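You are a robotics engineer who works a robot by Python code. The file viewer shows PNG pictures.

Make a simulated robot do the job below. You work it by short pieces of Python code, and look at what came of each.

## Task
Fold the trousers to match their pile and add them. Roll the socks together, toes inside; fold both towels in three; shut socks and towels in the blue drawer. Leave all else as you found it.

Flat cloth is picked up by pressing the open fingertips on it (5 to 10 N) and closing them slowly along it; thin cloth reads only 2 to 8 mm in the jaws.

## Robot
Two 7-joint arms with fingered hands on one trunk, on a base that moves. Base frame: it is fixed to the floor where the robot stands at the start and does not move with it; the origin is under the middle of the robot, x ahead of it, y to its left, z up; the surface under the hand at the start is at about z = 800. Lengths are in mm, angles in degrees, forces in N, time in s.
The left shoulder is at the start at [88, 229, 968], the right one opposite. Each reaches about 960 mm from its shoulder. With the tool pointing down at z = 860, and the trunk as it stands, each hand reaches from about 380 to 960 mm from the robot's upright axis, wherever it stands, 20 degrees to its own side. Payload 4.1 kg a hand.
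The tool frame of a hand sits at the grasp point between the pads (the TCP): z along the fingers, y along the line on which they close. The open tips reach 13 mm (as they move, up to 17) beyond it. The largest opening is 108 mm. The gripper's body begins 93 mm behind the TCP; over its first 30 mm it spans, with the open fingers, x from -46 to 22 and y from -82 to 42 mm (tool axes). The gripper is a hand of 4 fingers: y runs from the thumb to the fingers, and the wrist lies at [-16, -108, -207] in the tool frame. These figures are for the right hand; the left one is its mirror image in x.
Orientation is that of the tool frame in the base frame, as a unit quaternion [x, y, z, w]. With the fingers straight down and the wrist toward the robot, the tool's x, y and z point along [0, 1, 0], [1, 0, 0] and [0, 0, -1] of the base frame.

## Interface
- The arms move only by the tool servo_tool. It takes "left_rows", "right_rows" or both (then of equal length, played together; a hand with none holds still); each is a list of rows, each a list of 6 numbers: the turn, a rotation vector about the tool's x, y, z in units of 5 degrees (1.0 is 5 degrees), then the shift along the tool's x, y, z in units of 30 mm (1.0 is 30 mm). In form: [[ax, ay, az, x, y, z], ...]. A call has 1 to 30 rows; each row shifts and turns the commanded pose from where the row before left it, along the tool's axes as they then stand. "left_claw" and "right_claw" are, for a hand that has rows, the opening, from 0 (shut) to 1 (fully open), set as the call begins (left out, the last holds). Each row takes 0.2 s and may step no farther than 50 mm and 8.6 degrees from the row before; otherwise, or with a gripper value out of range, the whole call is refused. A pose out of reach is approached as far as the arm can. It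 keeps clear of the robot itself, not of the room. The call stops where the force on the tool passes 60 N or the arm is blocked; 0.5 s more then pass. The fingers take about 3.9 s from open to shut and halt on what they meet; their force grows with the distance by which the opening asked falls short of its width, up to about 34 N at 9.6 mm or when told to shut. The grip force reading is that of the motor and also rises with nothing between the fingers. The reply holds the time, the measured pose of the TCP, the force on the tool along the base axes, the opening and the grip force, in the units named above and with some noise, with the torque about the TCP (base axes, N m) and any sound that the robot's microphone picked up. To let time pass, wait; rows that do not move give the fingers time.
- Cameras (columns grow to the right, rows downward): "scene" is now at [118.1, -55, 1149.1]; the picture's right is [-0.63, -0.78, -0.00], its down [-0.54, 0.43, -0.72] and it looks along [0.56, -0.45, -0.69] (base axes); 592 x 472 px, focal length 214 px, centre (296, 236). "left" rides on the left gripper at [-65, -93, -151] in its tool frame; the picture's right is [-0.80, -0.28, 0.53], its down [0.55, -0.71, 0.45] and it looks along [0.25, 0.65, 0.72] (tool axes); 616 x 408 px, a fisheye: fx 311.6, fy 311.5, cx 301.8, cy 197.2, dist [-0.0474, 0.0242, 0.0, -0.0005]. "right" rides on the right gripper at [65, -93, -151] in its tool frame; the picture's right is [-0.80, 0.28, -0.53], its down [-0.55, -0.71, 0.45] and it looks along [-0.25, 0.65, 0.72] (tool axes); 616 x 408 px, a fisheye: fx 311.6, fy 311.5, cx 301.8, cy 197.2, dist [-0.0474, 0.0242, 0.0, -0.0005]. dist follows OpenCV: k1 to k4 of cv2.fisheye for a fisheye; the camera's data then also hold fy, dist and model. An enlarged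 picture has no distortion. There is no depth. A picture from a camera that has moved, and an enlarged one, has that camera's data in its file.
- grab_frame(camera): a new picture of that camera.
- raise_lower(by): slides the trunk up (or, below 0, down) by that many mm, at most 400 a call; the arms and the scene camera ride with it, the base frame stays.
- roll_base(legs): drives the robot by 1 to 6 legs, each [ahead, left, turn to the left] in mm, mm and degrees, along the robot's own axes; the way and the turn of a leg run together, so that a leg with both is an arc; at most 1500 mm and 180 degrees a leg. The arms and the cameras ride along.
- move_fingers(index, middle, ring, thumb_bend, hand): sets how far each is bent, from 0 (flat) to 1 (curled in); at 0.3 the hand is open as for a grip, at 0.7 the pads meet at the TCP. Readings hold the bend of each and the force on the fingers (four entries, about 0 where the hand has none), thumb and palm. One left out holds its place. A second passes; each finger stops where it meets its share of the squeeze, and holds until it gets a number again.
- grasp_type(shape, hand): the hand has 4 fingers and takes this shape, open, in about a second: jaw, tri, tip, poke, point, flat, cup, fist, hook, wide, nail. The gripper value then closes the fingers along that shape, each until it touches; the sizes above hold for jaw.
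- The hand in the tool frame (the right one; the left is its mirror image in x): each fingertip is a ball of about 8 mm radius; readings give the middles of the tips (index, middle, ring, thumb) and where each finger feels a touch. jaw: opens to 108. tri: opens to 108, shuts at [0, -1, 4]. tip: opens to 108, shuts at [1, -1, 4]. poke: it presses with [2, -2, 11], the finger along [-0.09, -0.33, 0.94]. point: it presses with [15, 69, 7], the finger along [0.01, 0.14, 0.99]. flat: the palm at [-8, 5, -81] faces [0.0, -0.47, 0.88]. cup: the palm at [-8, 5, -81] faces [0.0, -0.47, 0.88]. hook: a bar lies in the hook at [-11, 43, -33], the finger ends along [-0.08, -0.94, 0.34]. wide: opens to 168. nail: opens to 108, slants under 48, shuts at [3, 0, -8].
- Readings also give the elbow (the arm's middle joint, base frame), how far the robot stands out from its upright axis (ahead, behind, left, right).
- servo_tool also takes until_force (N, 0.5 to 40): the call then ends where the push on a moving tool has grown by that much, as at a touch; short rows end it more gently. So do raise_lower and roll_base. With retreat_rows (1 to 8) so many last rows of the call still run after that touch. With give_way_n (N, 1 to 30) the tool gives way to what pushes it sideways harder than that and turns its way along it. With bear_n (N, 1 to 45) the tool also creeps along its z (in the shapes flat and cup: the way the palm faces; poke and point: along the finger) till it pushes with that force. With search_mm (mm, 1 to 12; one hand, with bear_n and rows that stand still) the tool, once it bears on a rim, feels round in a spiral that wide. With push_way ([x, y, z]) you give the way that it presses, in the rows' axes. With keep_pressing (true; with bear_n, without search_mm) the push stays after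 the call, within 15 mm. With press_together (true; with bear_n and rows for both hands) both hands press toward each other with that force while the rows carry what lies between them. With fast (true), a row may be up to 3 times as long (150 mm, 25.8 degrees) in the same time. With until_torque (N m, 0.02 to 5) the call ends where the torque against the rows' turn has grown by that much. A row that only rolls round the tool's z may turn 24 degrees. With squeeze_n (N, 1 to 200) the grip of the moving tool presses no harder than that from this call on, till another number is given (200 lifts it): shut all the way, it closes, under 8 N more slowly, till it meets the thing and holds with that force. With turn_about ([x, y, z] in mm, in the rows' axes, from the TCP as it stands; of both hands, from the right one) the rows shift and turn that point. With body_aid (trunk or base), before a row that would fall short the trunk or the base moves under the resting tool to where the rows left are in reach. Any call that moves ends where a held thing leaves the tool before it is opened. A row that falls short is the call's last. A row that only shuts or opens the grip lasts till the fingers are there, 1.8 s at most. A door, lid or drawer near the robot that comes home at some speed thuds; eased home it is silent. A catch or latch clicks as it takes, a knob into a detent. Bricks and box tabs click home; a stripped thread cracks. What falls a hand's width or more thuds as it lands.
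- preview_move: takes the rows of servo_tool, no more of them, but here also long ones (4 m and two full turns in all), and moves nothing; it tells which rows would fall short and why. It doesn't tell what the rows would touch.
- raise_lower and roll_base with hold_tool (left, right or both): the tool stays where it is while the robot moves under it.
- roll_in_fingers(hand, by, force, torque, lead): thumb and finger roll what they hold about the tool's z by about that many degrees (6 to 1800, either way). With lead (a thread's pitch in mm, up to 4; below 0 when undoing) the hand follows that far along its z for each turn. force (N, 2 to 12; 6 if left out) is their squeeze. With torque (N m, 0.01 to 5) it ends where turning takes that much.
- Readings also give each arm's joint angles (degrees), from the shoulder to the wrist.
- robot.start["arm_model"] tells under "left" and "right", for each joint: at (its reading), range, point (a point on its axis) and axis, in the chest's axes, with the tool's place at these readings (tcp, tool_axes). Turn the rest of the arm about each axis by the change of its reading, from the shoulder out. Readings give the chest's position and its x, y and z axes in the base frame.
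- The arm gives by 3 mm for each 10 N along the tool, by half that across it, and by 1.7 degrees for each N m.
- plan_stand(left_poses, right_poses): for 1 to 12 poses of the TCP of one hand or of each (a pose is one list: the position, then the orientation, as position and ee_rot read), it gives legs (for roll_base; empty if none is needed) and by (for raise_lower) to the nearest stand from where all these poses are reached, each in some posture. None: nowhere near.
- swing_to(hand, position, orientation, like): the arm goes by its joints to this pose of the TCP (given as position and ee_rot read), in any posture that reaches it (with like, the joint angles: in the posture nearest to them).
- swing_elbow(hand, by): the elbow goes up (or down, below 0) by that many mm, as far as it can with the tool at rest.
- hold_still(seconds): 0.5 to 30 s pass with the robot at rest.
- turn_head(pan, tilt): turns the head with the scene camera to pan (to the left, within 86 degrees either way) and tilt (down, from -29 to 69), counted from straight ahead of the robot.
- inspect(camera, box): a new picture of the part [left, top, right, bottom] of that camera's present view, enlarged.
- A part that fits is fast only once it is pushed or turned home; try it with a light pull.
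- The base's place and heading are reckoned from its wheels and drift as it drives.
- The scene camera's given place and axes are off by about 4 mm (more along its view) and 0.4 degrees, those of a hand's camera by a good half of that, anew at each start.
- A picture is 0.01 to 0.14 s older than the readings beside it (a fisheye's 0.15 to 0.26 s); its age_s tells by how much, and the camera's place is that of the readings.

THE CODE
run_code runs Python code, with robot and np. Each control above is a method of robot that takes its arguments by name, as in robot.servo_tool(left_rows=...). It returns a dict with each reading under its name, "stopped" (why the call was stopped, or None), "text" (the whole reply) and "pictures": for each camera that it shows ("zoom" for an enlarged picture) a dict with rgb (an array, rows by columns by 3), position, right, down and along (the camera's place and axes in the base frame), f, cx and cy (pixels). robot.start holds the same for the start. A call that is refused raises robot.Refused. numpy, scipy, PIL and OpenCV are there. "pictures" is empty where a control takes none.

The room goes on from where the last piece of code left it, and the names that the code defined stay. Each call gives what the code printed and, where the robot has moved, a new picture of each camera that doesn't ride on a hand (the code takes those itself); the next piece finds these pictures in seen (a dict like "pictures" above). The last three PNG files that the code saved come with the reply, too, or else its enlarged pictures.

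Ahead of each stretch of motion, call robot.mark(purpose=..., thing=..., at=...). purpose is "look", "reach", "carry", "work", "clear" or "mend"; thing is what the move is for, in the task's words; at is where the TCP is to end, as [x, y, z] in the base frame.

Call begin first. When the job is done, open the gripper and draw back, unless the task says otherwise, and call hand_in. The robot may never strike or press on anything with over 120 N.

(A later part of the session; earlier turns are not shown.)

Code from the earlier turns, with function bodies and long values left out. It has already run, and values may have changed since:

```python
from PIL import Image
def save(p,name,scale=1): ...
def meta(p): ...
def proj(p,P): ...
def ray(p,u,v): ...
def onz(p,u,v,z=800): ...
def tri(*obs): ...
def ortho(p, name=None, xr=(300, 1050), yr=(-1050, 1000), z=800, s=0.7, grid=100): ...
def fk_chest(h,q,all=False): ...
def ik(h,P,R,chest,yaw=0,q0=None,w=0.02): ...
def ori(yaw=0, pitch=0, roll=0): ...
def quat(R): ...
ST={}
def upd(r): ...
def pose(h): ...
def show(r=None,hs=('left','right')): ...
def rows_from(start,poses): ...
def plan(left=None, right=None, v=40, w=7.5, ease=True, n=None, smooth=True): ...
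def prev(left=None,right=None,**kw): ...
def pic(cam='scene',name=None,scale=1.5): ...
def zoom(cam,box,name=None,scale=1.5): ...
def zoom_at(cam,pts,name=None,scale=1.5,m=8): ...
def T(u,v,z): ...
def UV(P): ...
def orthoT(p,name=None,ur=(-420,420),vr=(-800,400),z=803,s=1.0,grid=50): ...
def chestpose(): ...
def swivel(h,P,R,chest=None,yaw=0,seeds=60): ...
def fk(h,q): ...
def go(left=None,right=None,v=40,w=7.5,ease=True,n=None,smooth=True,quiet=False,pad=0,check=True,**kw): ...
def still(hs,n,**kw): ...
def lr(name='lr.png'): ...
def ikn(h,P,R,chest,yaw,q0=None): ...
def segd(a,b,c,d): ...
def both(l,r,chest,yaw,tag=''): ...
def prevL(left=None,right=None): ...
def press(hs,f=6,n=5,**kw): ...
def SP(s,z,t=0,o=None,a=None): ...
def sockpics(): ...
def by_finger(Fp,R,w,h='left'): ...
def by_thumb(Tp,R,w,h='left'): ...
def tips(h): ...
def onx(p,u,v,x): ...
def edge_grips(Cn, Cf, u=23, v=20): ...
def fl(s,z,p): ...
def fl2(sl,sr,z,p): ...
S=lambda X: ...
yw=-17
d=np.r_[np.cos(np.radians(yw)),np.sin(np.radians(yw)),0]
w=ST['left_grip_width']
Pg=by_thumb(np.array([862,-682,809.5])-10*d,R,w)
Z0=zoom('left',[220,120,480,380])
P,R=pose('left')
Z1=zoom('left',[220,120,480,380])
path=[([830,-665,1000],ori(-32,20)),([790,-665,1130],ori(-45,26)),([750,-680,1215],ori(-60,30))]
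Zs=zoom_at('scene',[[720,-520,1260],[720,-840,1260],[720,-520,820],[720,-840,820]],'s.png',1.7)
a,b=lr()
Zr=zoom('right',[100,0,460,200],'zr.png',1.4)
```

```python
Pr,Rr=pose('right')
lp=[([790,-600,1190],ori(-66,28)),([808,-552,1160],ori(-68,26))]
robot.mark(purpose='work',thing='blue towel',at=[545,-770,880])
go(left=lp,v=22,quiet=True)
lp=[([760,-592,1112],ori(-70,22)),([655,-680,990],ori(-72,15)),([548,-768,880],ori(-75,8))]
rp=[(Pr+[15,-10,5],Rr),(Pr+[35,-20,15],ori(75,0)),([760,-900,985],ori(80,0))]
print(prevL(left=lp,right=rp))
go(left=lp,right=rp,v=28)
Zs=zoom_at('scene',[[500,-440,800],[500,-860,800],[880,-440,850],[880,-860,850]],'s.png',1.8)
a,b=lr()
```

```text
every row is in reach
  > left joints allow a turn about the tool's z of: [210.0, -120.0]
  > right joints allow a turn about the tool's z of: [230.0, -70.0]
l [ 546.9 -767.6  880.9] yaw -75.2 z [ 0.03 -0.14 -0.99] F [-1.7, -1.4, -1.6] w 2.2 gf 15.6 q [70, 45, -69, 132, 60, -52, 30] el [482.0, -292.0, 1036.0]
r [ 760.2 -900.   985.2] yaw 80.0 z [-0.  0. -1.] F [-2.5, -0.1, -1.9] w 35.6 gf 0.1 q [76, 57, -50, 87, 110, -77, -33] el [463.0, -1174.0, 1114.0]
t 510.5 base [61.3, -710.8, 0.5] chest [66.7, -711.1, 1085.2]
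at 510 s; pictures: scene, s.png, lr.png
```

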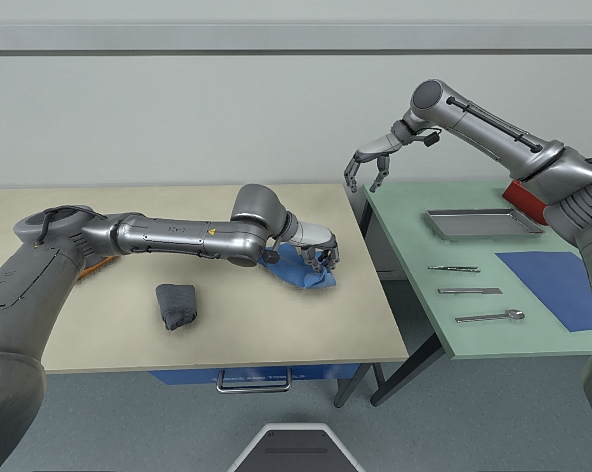

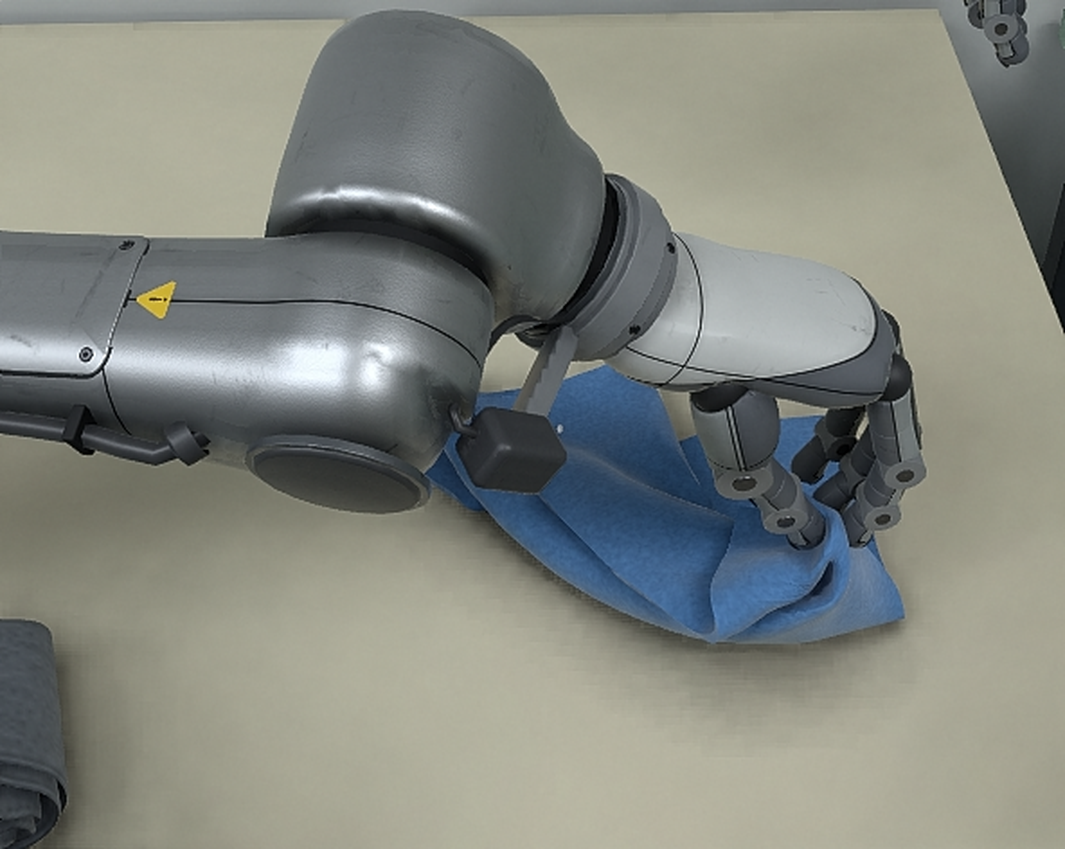

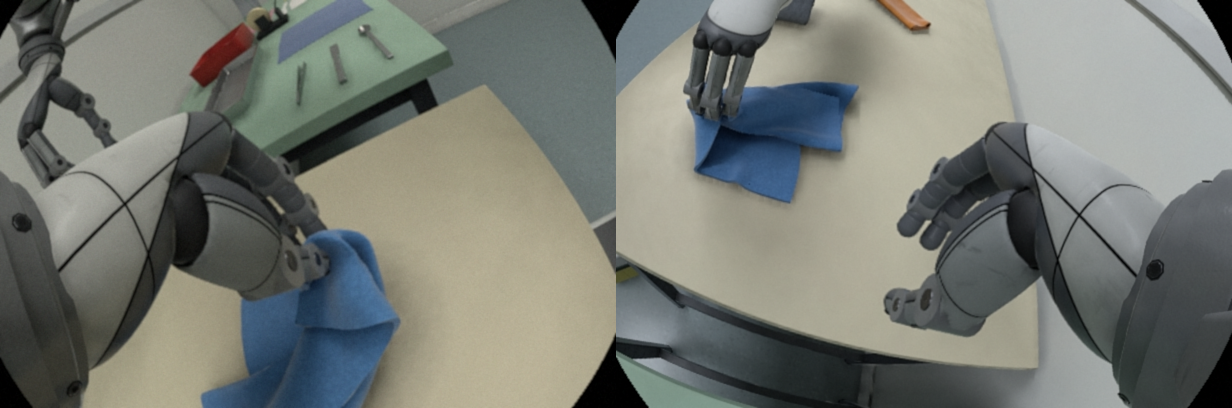

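```python
Zr=zoom('right',[60,60,260,220],'zr.png',1.7)
Zl=zoom('left',[170,210,430,408],'zl.png',1.4)
kw=dict(xr=(480,800),yr=(-880,-540),z=806,s=2.2,grid=50)
Image.fromarray(np.hstack([ortho(Zs,None,**kw),ortho(Zr,None,**kw)])).save('o.png')
```

```text
at 510 s; pictures: zr.png, zl.png, o.png
```

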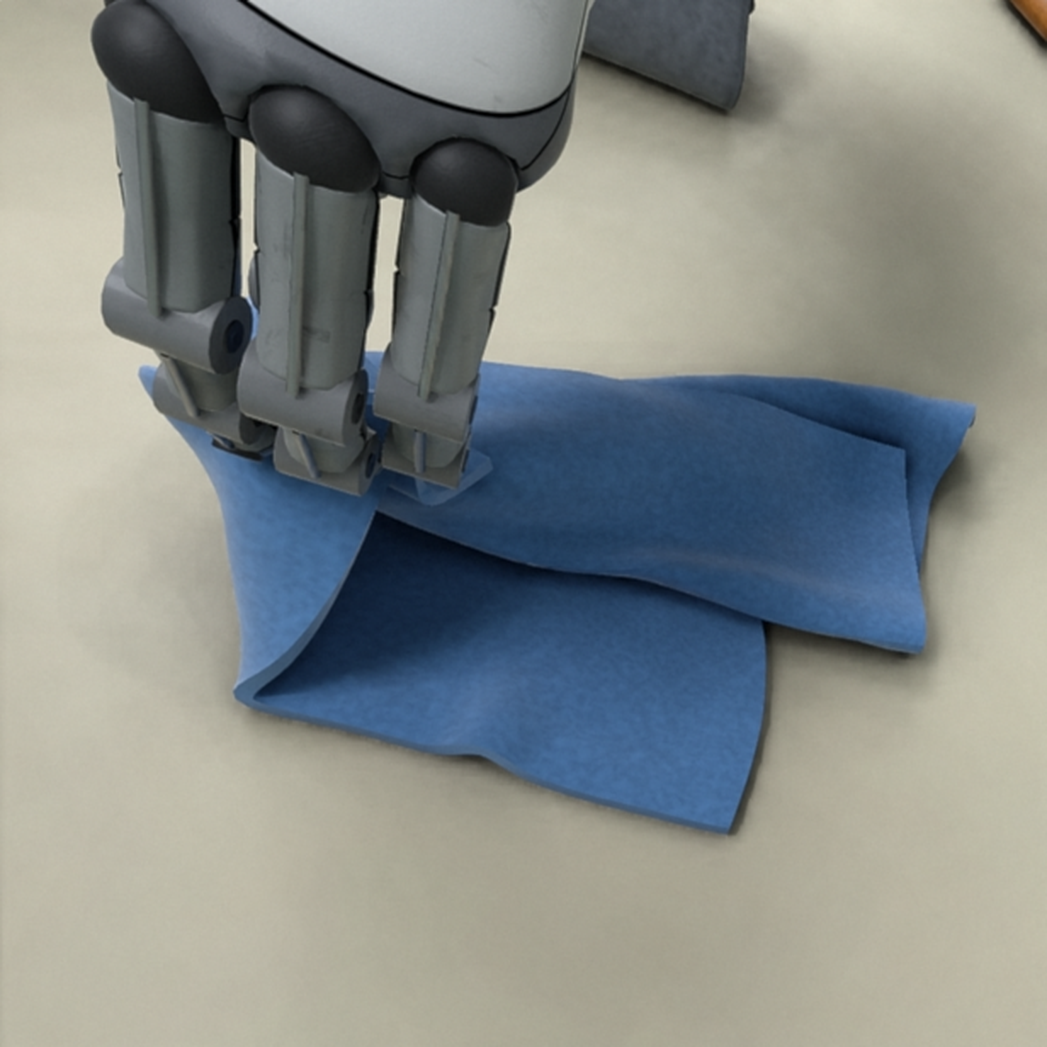

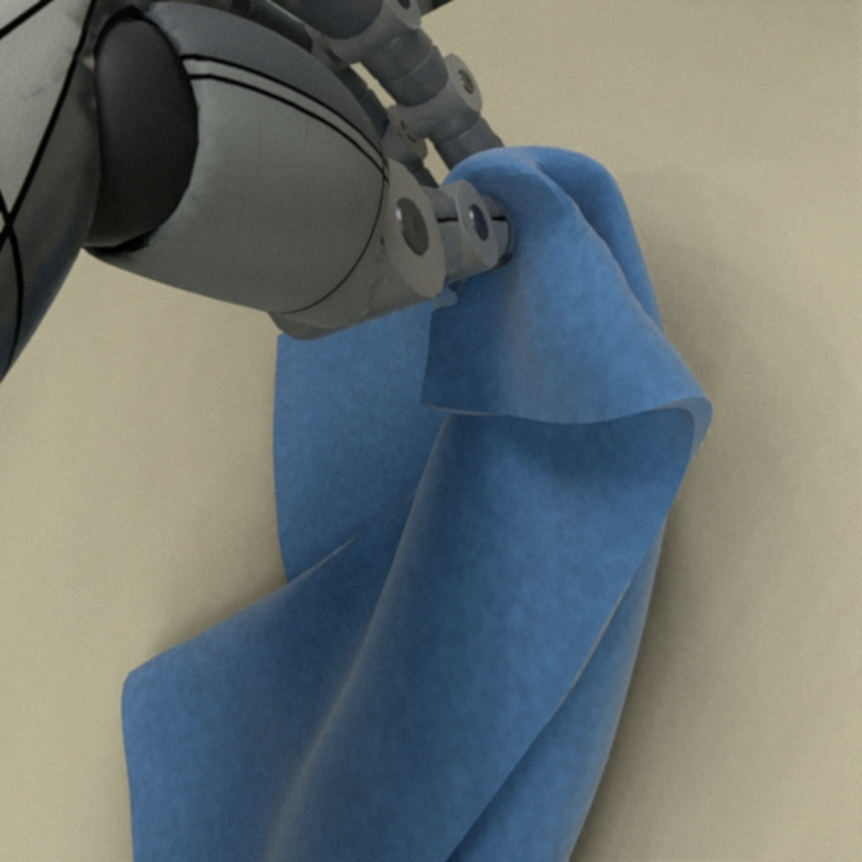

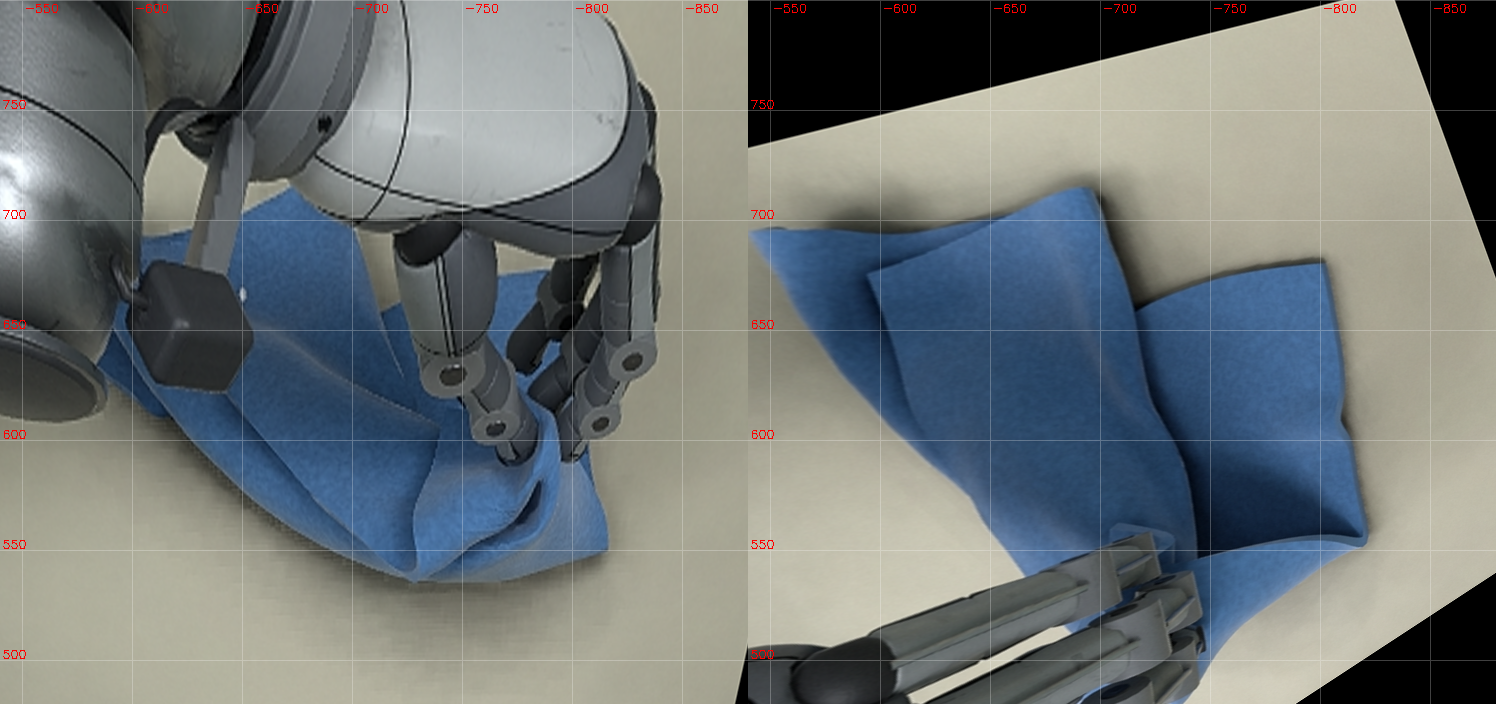

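```python
RR=ori(104,13); w=28
nn=np.r_[np.cos(np.radians(106)),np.sin(np.radians(106)),0]
PR=by_thumb(np.array([690,-704,809.5])-10*nn,RR,w,'right'); print(PR)
robot.mark(purpose='reach',thing='blue towel',at=PR.tolist())
go(right=[(PR+[15,-50,90],ori(98,9)),(PR+[0,-2,32],RR)],v=32,right_claw=.26)
Zr=zoom('right',[120,120,400,390],'zr.png',1.5)
ortho(Zr,'o.png',xr=(620,760),yr=(-770,-630),z=810,s=5,grid=20); print(tips('right'))
```

```text
[ 684.49650428 -692.88478723  818.196645  ]
  > right joints allow a turn about the tool's z of: [60.0, -140.0]
r [ 685.1 -694.6  850. ] yaw 103.7 z [-0.05  0.22 -0.98] F [0.0, -0.2, -0.1] w 30.0 gf 0.0 q [65, 38, -52, 92, 109, -66, -47] el [497.0, -1088.0, 1004.0]
t 513.0 base [61.3, -710.8, 0.5] chest [66.7, -710.4, 1088.1]
[[ 670.9 -675.3  851.6]
 [ 689.8 -670.5  850.9]
 [ 706.7 -667.8  855.2]
 [ 690.4 -714.3  842.2]]
at 513 s; pictures: scene, zr.png, o.png
```

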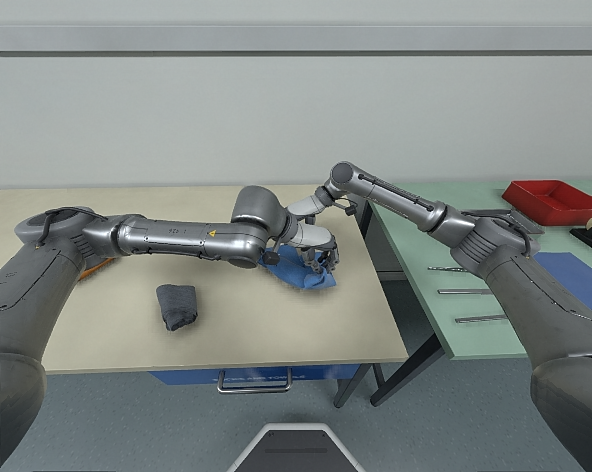

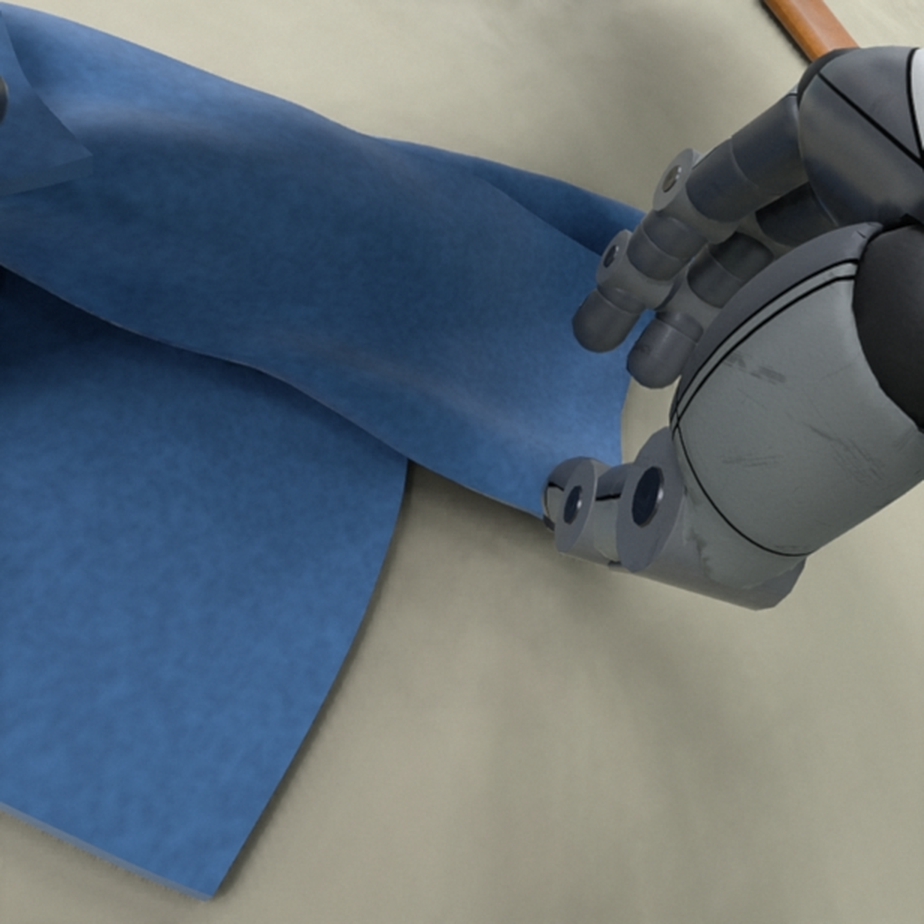

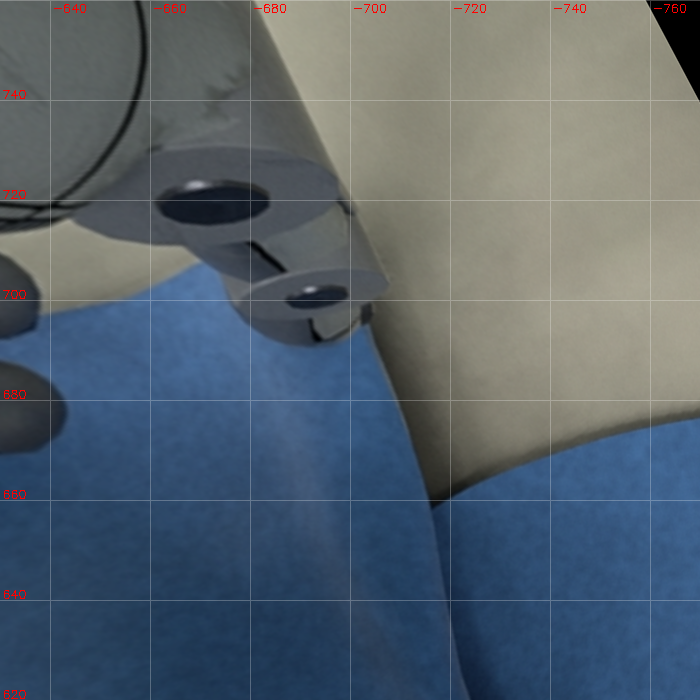

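```python
PR,RR=pose('right'); PR=PR-1.5*nn; PR[2]=817.5
go(right=[(PR,RR)],v=14,quiet=True); print(tips('right'))
go(right=[(PR+[0,0,-3.5],RR)],n=5,ease=False,pad=3,right_claw=0,squeeze_n=16); print(ST['right_fingertips'])
PR,RR=pose('right'); PL,RL=pose('left')
robot.mark(purpose='work',thing='blue towel',at=[660,-650,950])
go(left=[(PL+[0,8,15],RL),([535,-700,950],ori(-85,8))],right=[(PR+[3,0,35],RR),([740,-680,950],ori(95,2))],v=25)
Zs=zoom_at('scene',[[480,-500,800],[480,-860,800],[800,-500,980],[800,-860,980]],'s.png',1.7)
a,b=lr()
```

```text
[[ 671.2 -676.8  819.4]
 [ 690.  -671.9  818.7]
 [ 706.9 -669.   823.1]
 [ 690.7 -715.1  810.3]]
  > right joints allow a turn about the tool's z of: [40.0, -140.0]
r [ 685.8 -695.9  817. ] yaw 103.7 z [-0.05  0.22 -0.98] F [-1.6, -0.9, 7.3] w 0.0 gf 15.7 q [63, 37, -53, 90, 108, -64, -50] el [493.0, -1086.0, 988.0]
t 516.6 base [61.3, -710.8, 0.5] chest [65.7, -710.5, 1087.7]
[[6.7, 4.0, 5.0], [-10.4, 6.4, 5.4], [-29.2, 0.7, 0.8], [1.5, -11.1, 4.3]]
  > left joints allow a turn about the tool's z of: [200.0, -30.0]
  > right joints allow a turn about the tool's z of: [110.0, -60.0]
l [ 536.  -699.5  950.5] yaw -85.0 z [ 0.02 -0.14 -0.99] F [3.1, -0.1, -0.9] w 2.2 gf 15.8 q [76, 59, -62, 136, 88, -49, 9] el [447.0, -231.0, 1112.0]
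r [ 738.3 -679.7  946.3] yaw 94.8 z [-0.01  0.03 -1.  ] F [-6.5, -0.5, -1.4] w 0.0 gf 15.8 q [81, 35, -55, 82, 105, -72, -33] el [527.0, -1039.0, 1092.0]
t 518.7 base [61.3, -710.8, 0.5] chest [66.7, -709.8, 1087.1]
at 519 s; pictures: scene, s.png, lr.png
```

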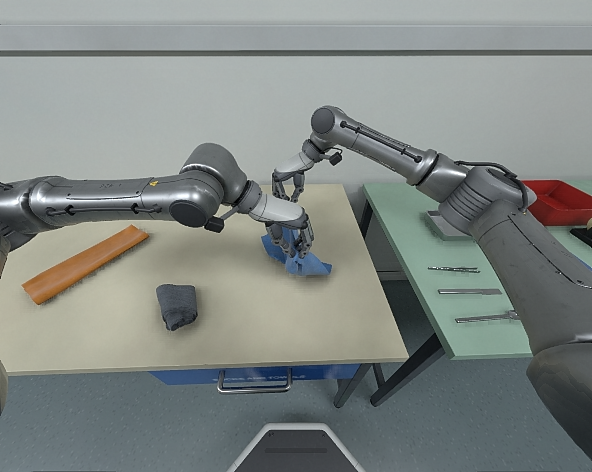

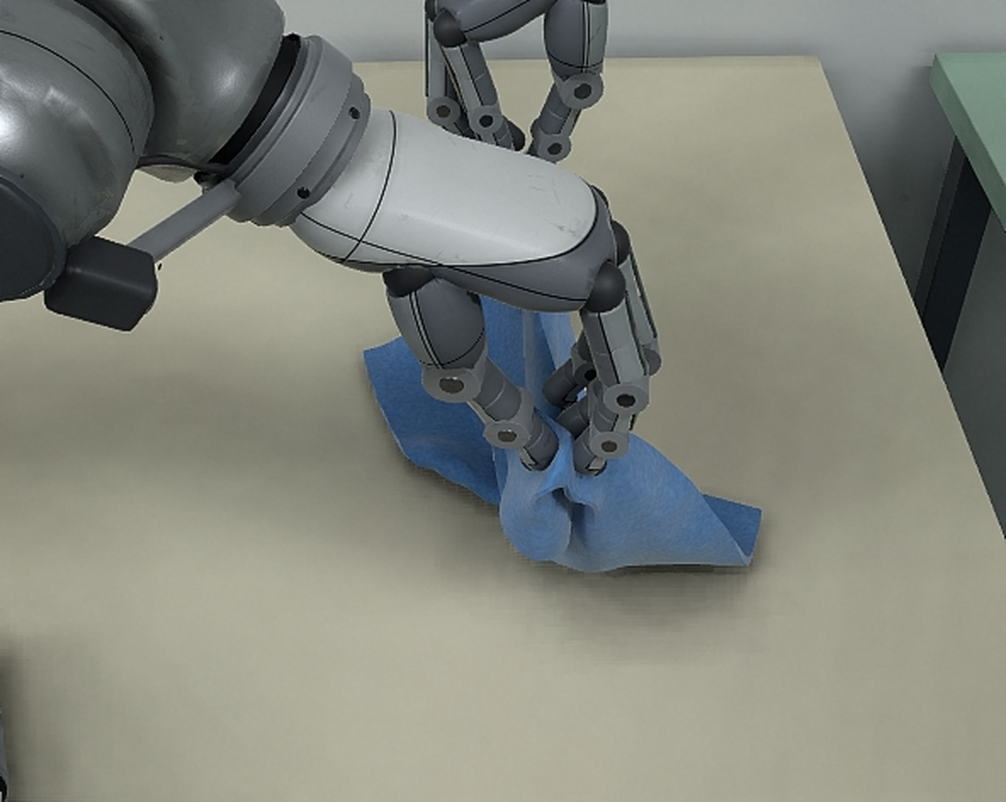

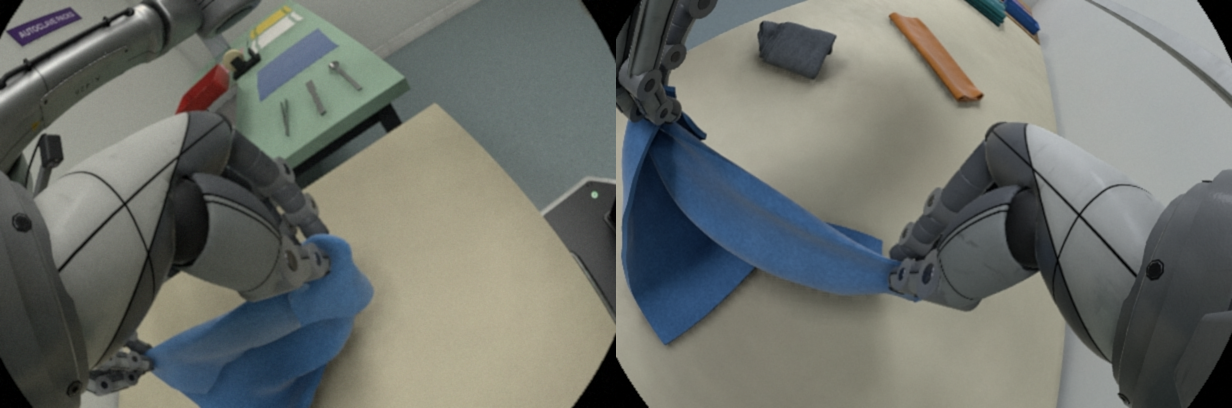

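```python
lp=[([545,-690,1000],ori(-105,8)),([545,-680,1075],ori(-135,8))]
rp=[([737,-680,1000],ori(92,2)),([740,-680,1075],ori(90,2))]
print(prevL(left=lp,right=rp))
robot.mark(purpose='work',thing='blue towel',at=[645,-680,1075])
go(left=lp,right=rp,v=22,w=7)
robot.hold_still(seconds=0.6)
Zs=zoom_at('scene',[[480,-560,800],[480,-820,800],[800,-560,1100],[480,-820,1100]],'s.png',1.7)
a,b=lr(); Zr=zoom('right',[0,60,340,380],'zr.png',1.4)
```

```text
every row is in reach
  > left joints allow a turn about the tool's z of: [60.0, -250.0]
  > right joints allow a turn about the tool's z of: [60.0, -50.0]
l [ 544.9 -680.3 1074.6] yaw -134.7 z [-0.1  -0.09 -0.99] F [0.3, -0.9, -0.7] w 2.2 gf 15.8 q [86, 46, -45, 103, 138, -89, -49] el [495.0, -312.0, 1152.0]
r [ 740.8 -681.6 1074.9] yaw 90.3 z [ 0.01  0.04 -1.  ] F [-1.9, 0.4, -2.2] w 0.0 gf 16.1 q [91, 37, -51, 79, 109, -78, -26] el [525.0, -1030.0, 1165.0]
t 521.2 base [61.3, -710.8, 0.5] chest [67.2, -710.1, 1086.6]
at 523 s; pictures: scene, s.png, lr.png, zr.png
```

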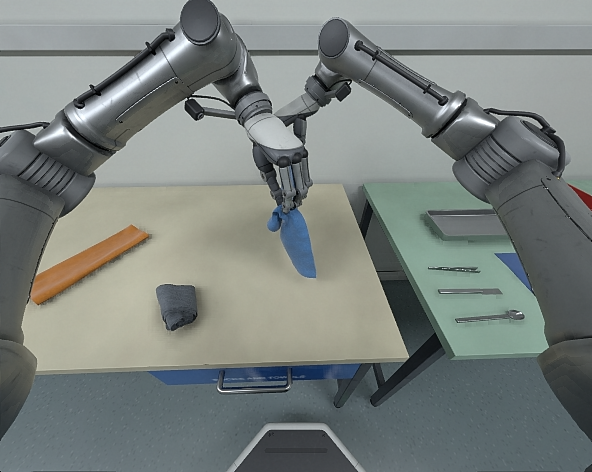

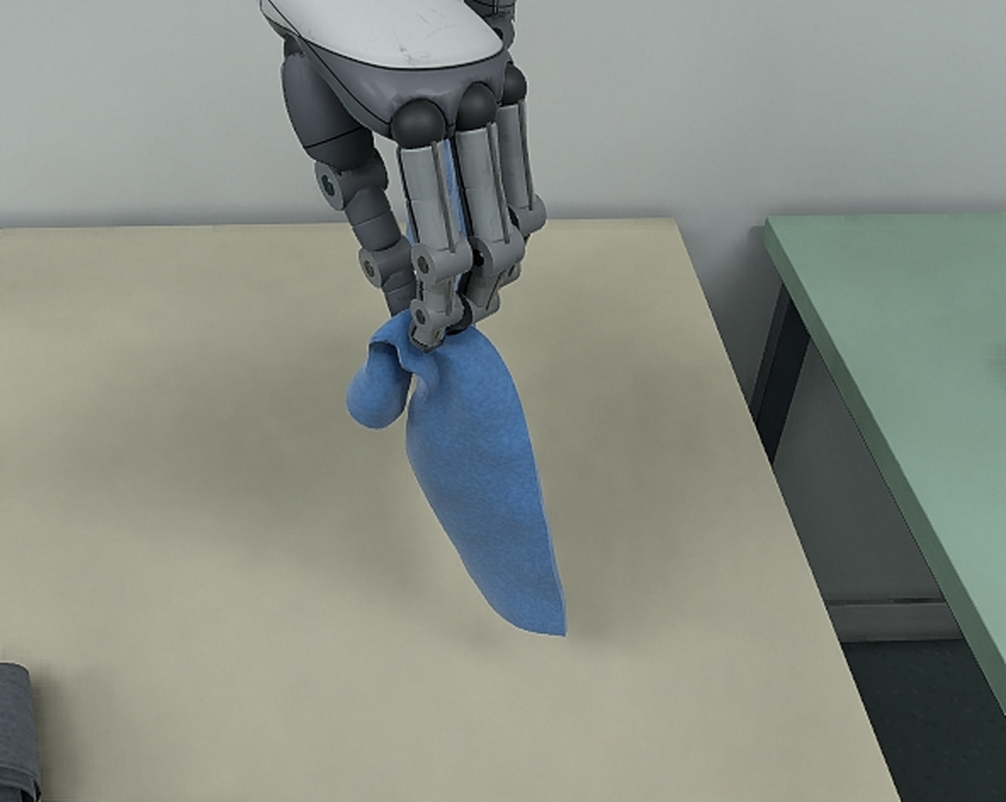

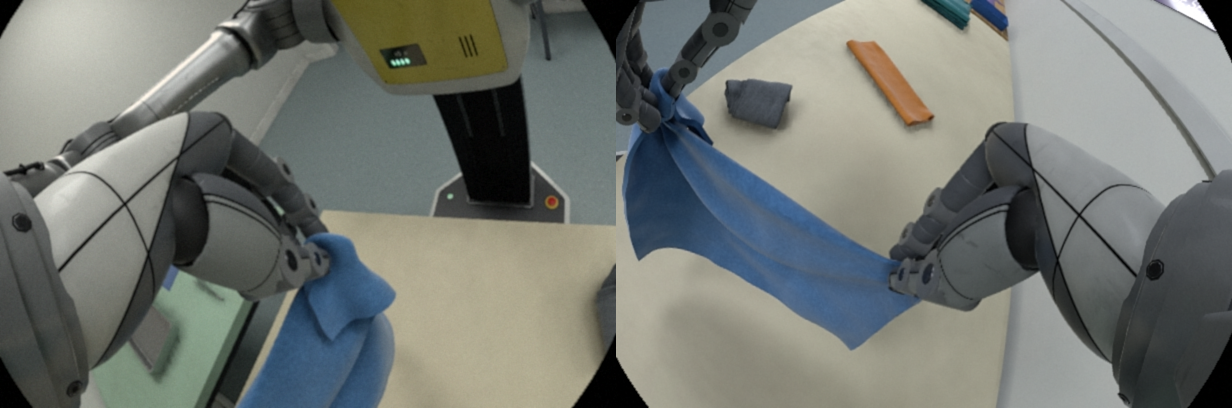

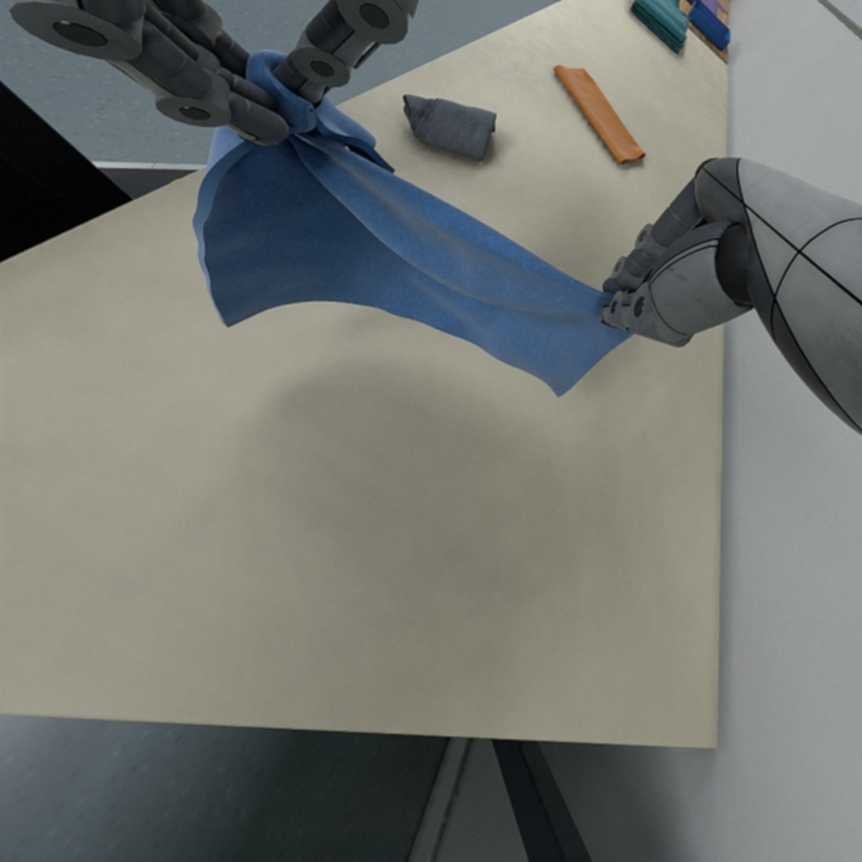

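```python
ys=[(-770,1072,0),(-812,1052,0),(-755,1018,6),(-665,935,14),(-580,860,20),(-545,838,20)]
lp=[([535,y,z],ori(-138,8+p*0.5)) for y,z,p in ys]
rp=[([731,y,z],ori(90,-p)) for y,z,p in ys]
print(prevL(left=lp,right=rp))
robot.mark(purpose='work',thing='blue towel',at=[633,-545,838])
go(left=lp,right=rp,v=27,w=6)
Zs=zoom_at('scene',[[440,-480,800],[440,-860,800],[800,-480,880],[800,-860,880]],'s.png',1.7)
a,b=lr()
kw=dict(xr=(420,820),yr=(-860,-460),z=804,s=1.6,grid=50)
ortho(Zs,'o.png',**kw);
```

```text
every row is in reach
  > left joints allow a turn about the tool's z of: [10.0, -120.0]
  > right joints allow a turn about the tool's z of: [50.0, -10.0]
l [ 535.7 -545.4  838. ] yaw -138.0 z [-0.23 -0.21 -0.95] F [-0.1, -0.6, 0.7] w 2.2 gf 15.7 q [56, 56, -49, 105, 133, -89, -79] el [417.0, -213.0, 1013.0]
r [ 731.6 -543.   838. ] yaw 89.4 z [-0.   -0.34 -0.94] F [-4.3, -2.1, 0.1] w 0.0 gf 16.2 q [88, 7, -70, 57, 91, -74, -23] el [526.0, -844.0, 1080.0]
t 528.5 base [61.3, -710.8, 0.5] chest [66.9, -708.5, 1087.5]
at 529 s; pictures: scene, s.png, lr.png, o.png
```

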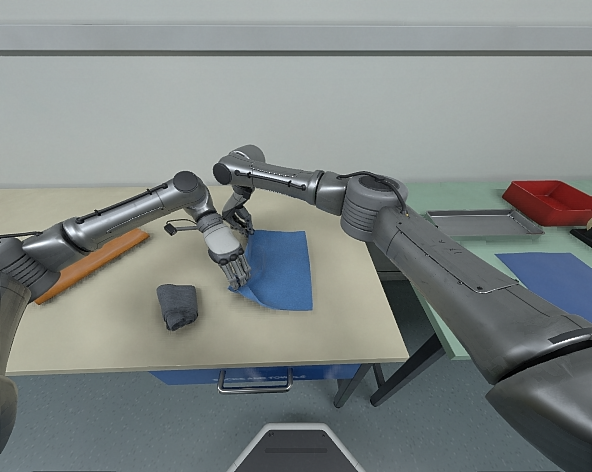

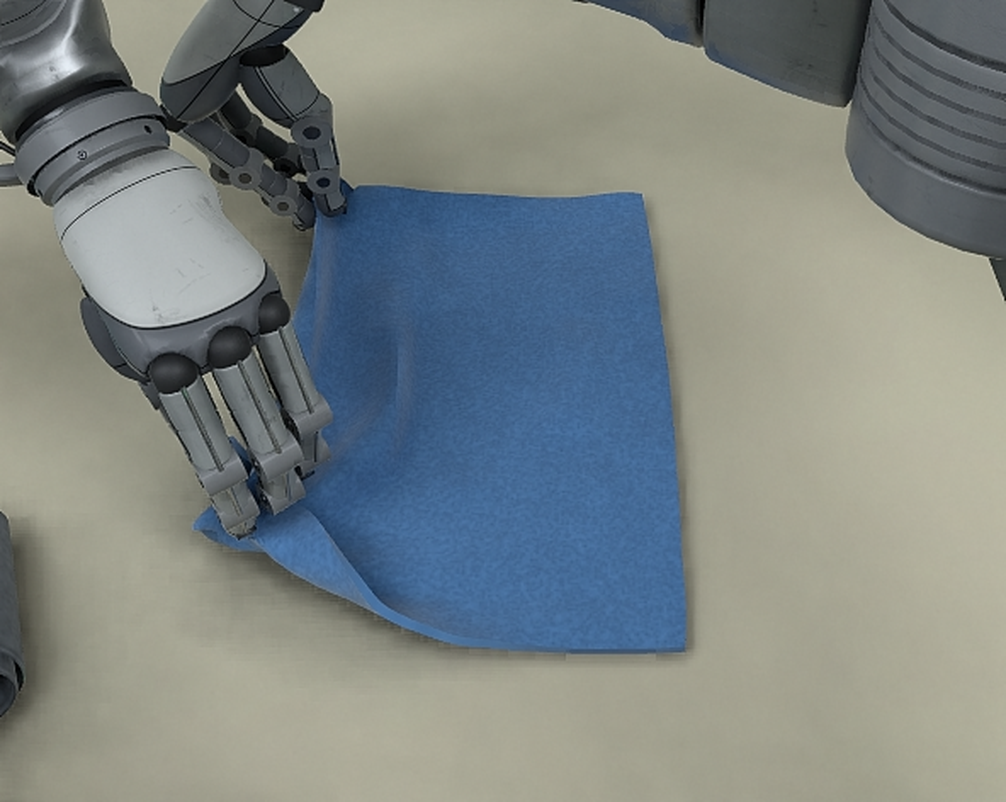

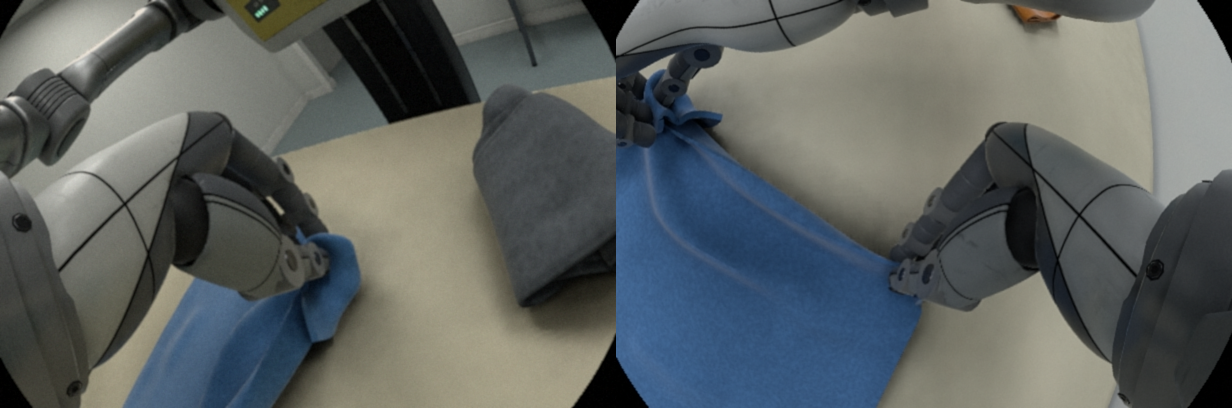

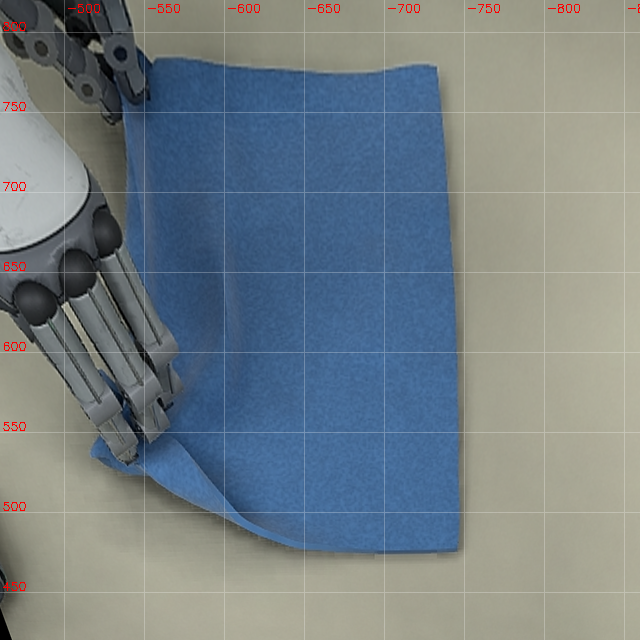

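```python
PL,RL=pose('left');PR,RR=pose('right')
robot.mark(purpose='clear',thing='blue towel',at=[620,-640,900])
go(left=[(PL+[-2,-3,10],RL)],right=[(PR+[-3,-10,26],ori(90,-12))],v=14,quiet=True)
PL,RL=pose('left');PR,RR=pose('right')
go(left=[(PL+[0,2,0],RL)],right=[(PR+[0,3,-4],RR)],n=4,ease=False,left_claw=.34,right_claw=.34,quiet=True)
go(left=[(PL+[0,5,35],ori(-125,10)),([506,-640,895],ori(-92,3))],right=[(PR+[0,3,28],ori(90,-6)),([748,-640,900],ori(92,0))],v=25,w=7.5)
Zs=zoom_at('scene',[[440,-480,800],[440,-800,800],[800,-480,880],[800,-800,880]],'s.png',1.7)
a,b=lr()
kw=dict(xr=(420,820),yr=(-800,-480),z=804,s=1.5,grid=50)
Image.fromarray(np.hstack([ortho(Zs,None,**kw),ortho(a,None,**kw),ortho(b,None,**kw)])).save('o.png')
```

```text
> left joints allow a turn about the tool's z of: [200.0, -10.0]
  > right joints allow a turn about the tool's z of: [190.0, -40.0]
l [ 505.6 -640.7  895.7] yaw -91.9 z [-0.   -0.05 -1.  ] F [-2.4, 0.4, -1.3] w 36.8 gf 0.1 q [66, 63, -58, 139, 92, -55, -4] el [415.0, -197.0, 1077.0]
r [ 747.8 -640.1  900.1] yaw 92.1 z [ 0.  0. -1.] F [-0.3, 1.8, -2.3] w 37.2 gf 0.1 q [80, 29, -59, 79, 100, -68, -30] el [534.0, -1003.0, 1072.0]
t 534.1 base [61.3, -710.8, 0.5] chest [66.7, -709.7, 1086.8]
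at 534 s; pictures: scene, s.png, lr.png, o.png
```

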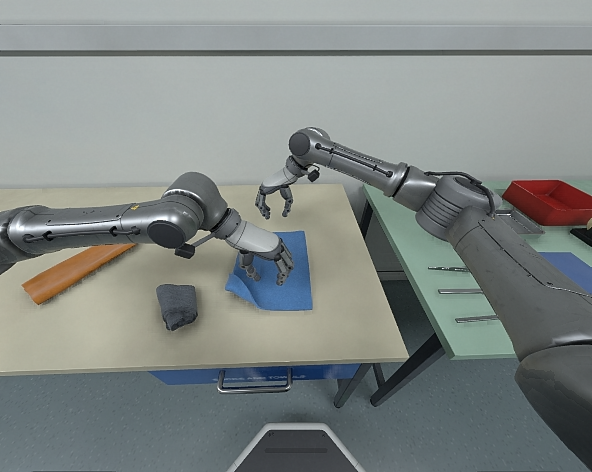

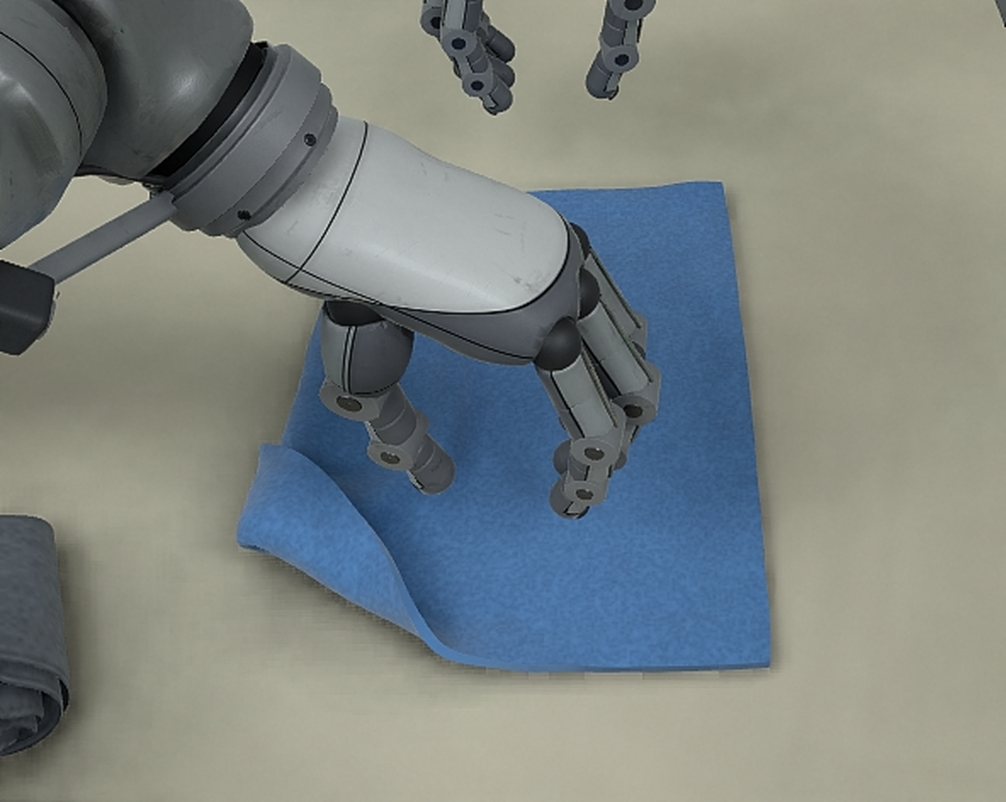

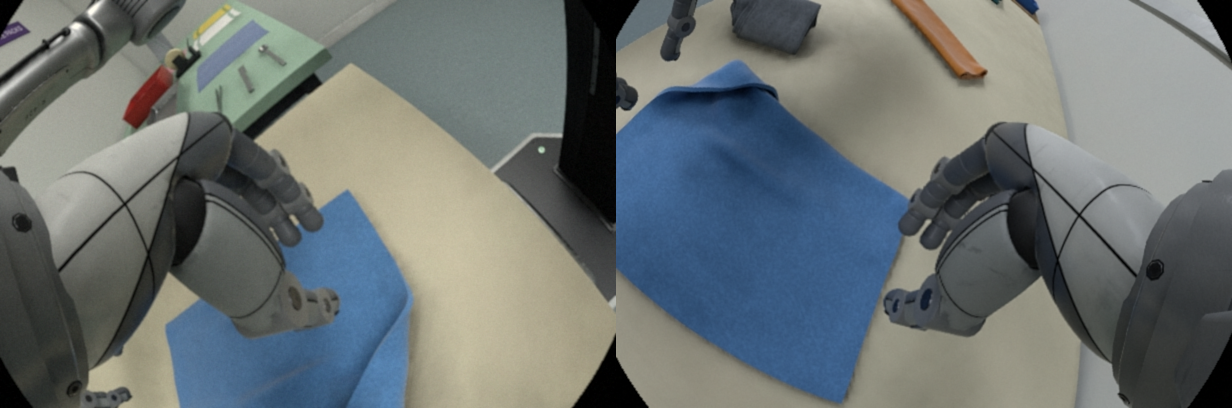

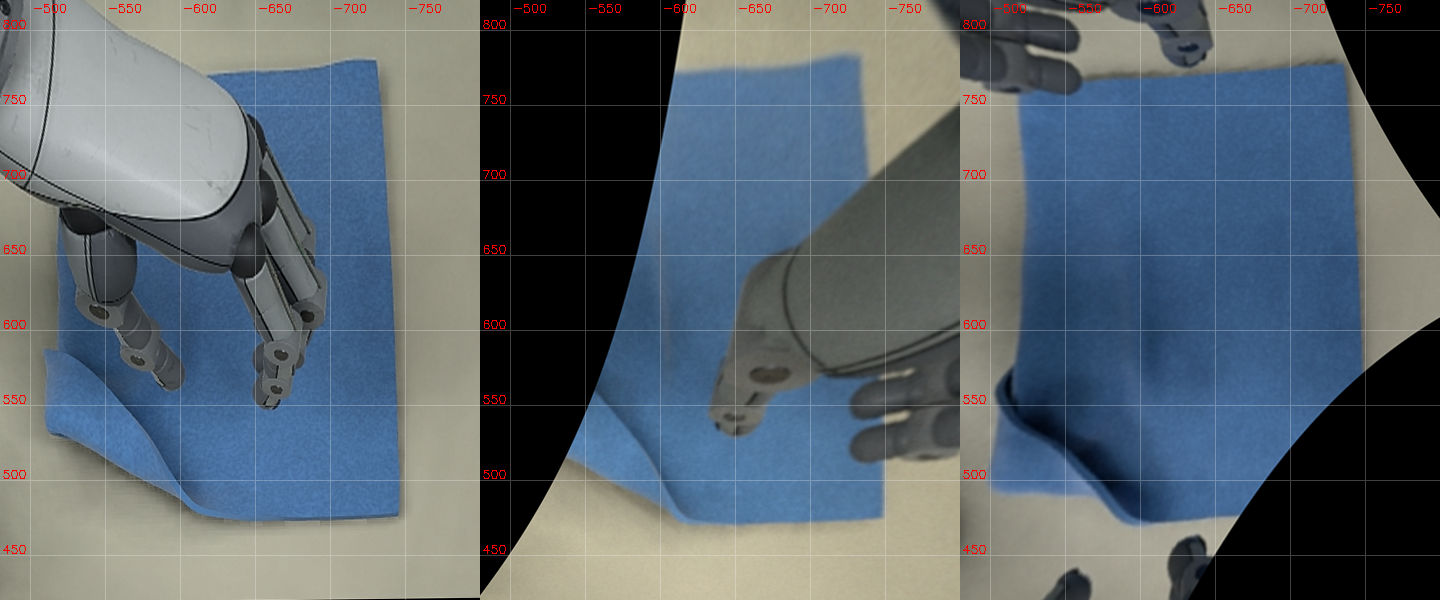

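```python
import inspect as _i
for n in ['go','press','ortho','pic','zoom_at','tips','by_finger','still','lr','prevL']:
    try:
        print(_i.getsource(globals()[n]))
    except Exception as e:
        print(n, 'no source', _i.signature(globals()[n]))
p=pic('scene','s0',2)
print(p['position'])
print(pose('left'),pose('right'))
print(tips('left'),tips('right'))
```

```text
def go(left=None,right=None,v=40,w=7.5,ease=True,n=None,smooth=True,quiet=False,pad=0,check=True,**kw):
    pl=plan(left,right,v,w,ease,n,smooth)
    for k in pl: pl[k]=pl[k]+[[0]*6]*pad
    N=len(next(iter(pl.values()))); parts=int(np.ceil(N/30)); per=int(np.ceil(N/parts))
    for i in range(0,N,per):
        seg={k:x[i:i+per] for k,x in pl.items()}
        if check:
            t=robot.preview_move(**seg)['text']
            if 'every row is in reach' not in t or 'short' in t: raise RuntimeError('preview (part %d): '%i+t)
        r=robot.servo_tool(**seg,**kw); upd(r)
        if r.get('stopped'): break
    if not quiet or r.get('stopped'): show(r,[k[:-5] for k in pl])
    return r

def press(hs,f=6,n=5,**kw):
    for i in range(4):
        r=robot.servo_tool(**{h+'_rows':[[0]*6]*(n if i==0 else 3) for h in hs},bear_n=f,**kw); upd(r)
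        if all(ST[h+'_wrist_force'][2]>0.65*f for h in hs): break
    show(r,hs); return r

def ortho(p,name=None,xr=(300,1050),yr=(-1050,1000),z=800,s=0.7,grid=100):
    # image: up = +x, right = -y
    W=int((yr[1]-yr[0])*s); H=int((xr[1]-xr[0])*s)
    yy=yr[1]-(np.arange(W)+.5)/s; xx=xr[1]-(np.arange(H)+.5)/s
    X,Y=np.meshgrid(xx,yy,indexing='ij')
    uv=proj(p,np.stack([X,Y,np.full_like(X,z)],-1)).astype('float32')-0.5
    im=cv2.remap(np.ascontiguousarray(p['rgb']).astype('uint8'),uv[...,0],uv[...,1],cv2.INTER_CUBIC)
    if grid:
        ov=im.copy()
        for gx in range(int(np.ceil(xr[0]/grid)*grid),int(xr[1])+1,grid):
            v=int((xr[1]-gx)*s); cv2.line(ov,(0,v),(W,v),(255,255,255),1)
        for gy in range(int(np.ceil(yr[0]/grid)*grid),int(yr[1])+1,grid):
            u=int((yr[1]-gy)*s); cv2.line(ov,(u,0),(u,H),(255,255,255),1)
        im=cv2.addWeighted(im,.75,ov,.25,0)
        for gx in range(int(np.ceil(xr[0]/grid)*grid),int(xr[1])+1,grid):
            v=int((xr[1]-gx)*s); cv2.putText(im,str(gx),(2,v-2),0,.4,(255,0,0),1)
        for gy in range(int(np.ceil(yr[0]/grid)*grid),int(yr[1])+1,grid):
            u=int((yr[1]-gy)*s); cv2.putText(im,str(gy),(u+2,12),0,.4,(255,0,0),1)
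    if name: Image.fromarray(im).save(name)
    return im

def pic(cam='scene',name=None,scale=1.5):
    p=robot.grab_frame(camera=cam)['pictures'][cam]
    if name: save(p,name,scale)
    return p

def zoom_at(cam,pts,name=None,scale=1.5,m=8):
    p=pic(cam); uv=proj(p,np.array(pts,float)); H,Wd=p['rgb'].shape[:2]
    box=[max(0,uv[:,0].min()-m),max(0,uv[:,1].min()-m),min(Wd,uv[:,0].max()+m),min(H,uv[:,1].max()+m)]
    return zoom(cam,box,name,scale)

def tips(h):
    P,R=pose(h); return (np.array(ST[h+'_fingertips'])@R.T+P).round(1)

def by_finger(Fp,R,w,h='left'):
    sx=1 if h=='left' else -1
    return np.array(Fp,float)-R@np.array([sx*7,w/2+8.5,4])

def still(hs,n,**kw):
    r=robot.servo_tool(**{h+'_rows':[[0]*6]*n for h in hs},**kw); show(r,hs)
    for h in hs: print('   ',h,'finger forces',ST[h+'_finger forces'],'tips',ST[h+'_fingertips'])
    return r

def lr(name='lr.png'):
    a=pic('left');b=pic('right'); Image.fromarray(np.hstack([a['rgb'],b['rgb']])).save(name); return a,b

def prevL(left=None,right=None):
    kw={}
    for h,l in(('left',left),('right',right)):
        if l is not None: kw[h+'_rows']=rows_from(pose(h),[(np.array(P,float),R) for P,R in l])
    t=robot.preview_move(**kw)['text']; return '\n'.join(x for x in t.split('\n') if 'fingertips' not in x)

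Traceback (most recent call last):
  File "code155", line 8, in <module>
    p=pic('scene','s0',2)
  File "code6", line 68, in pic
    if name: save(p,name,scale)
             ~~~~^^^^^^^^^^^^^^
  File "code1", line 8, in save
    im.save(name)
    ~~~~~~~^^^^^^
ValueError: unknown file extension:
at 534 s; pictures: none, as the robot has not moved
```

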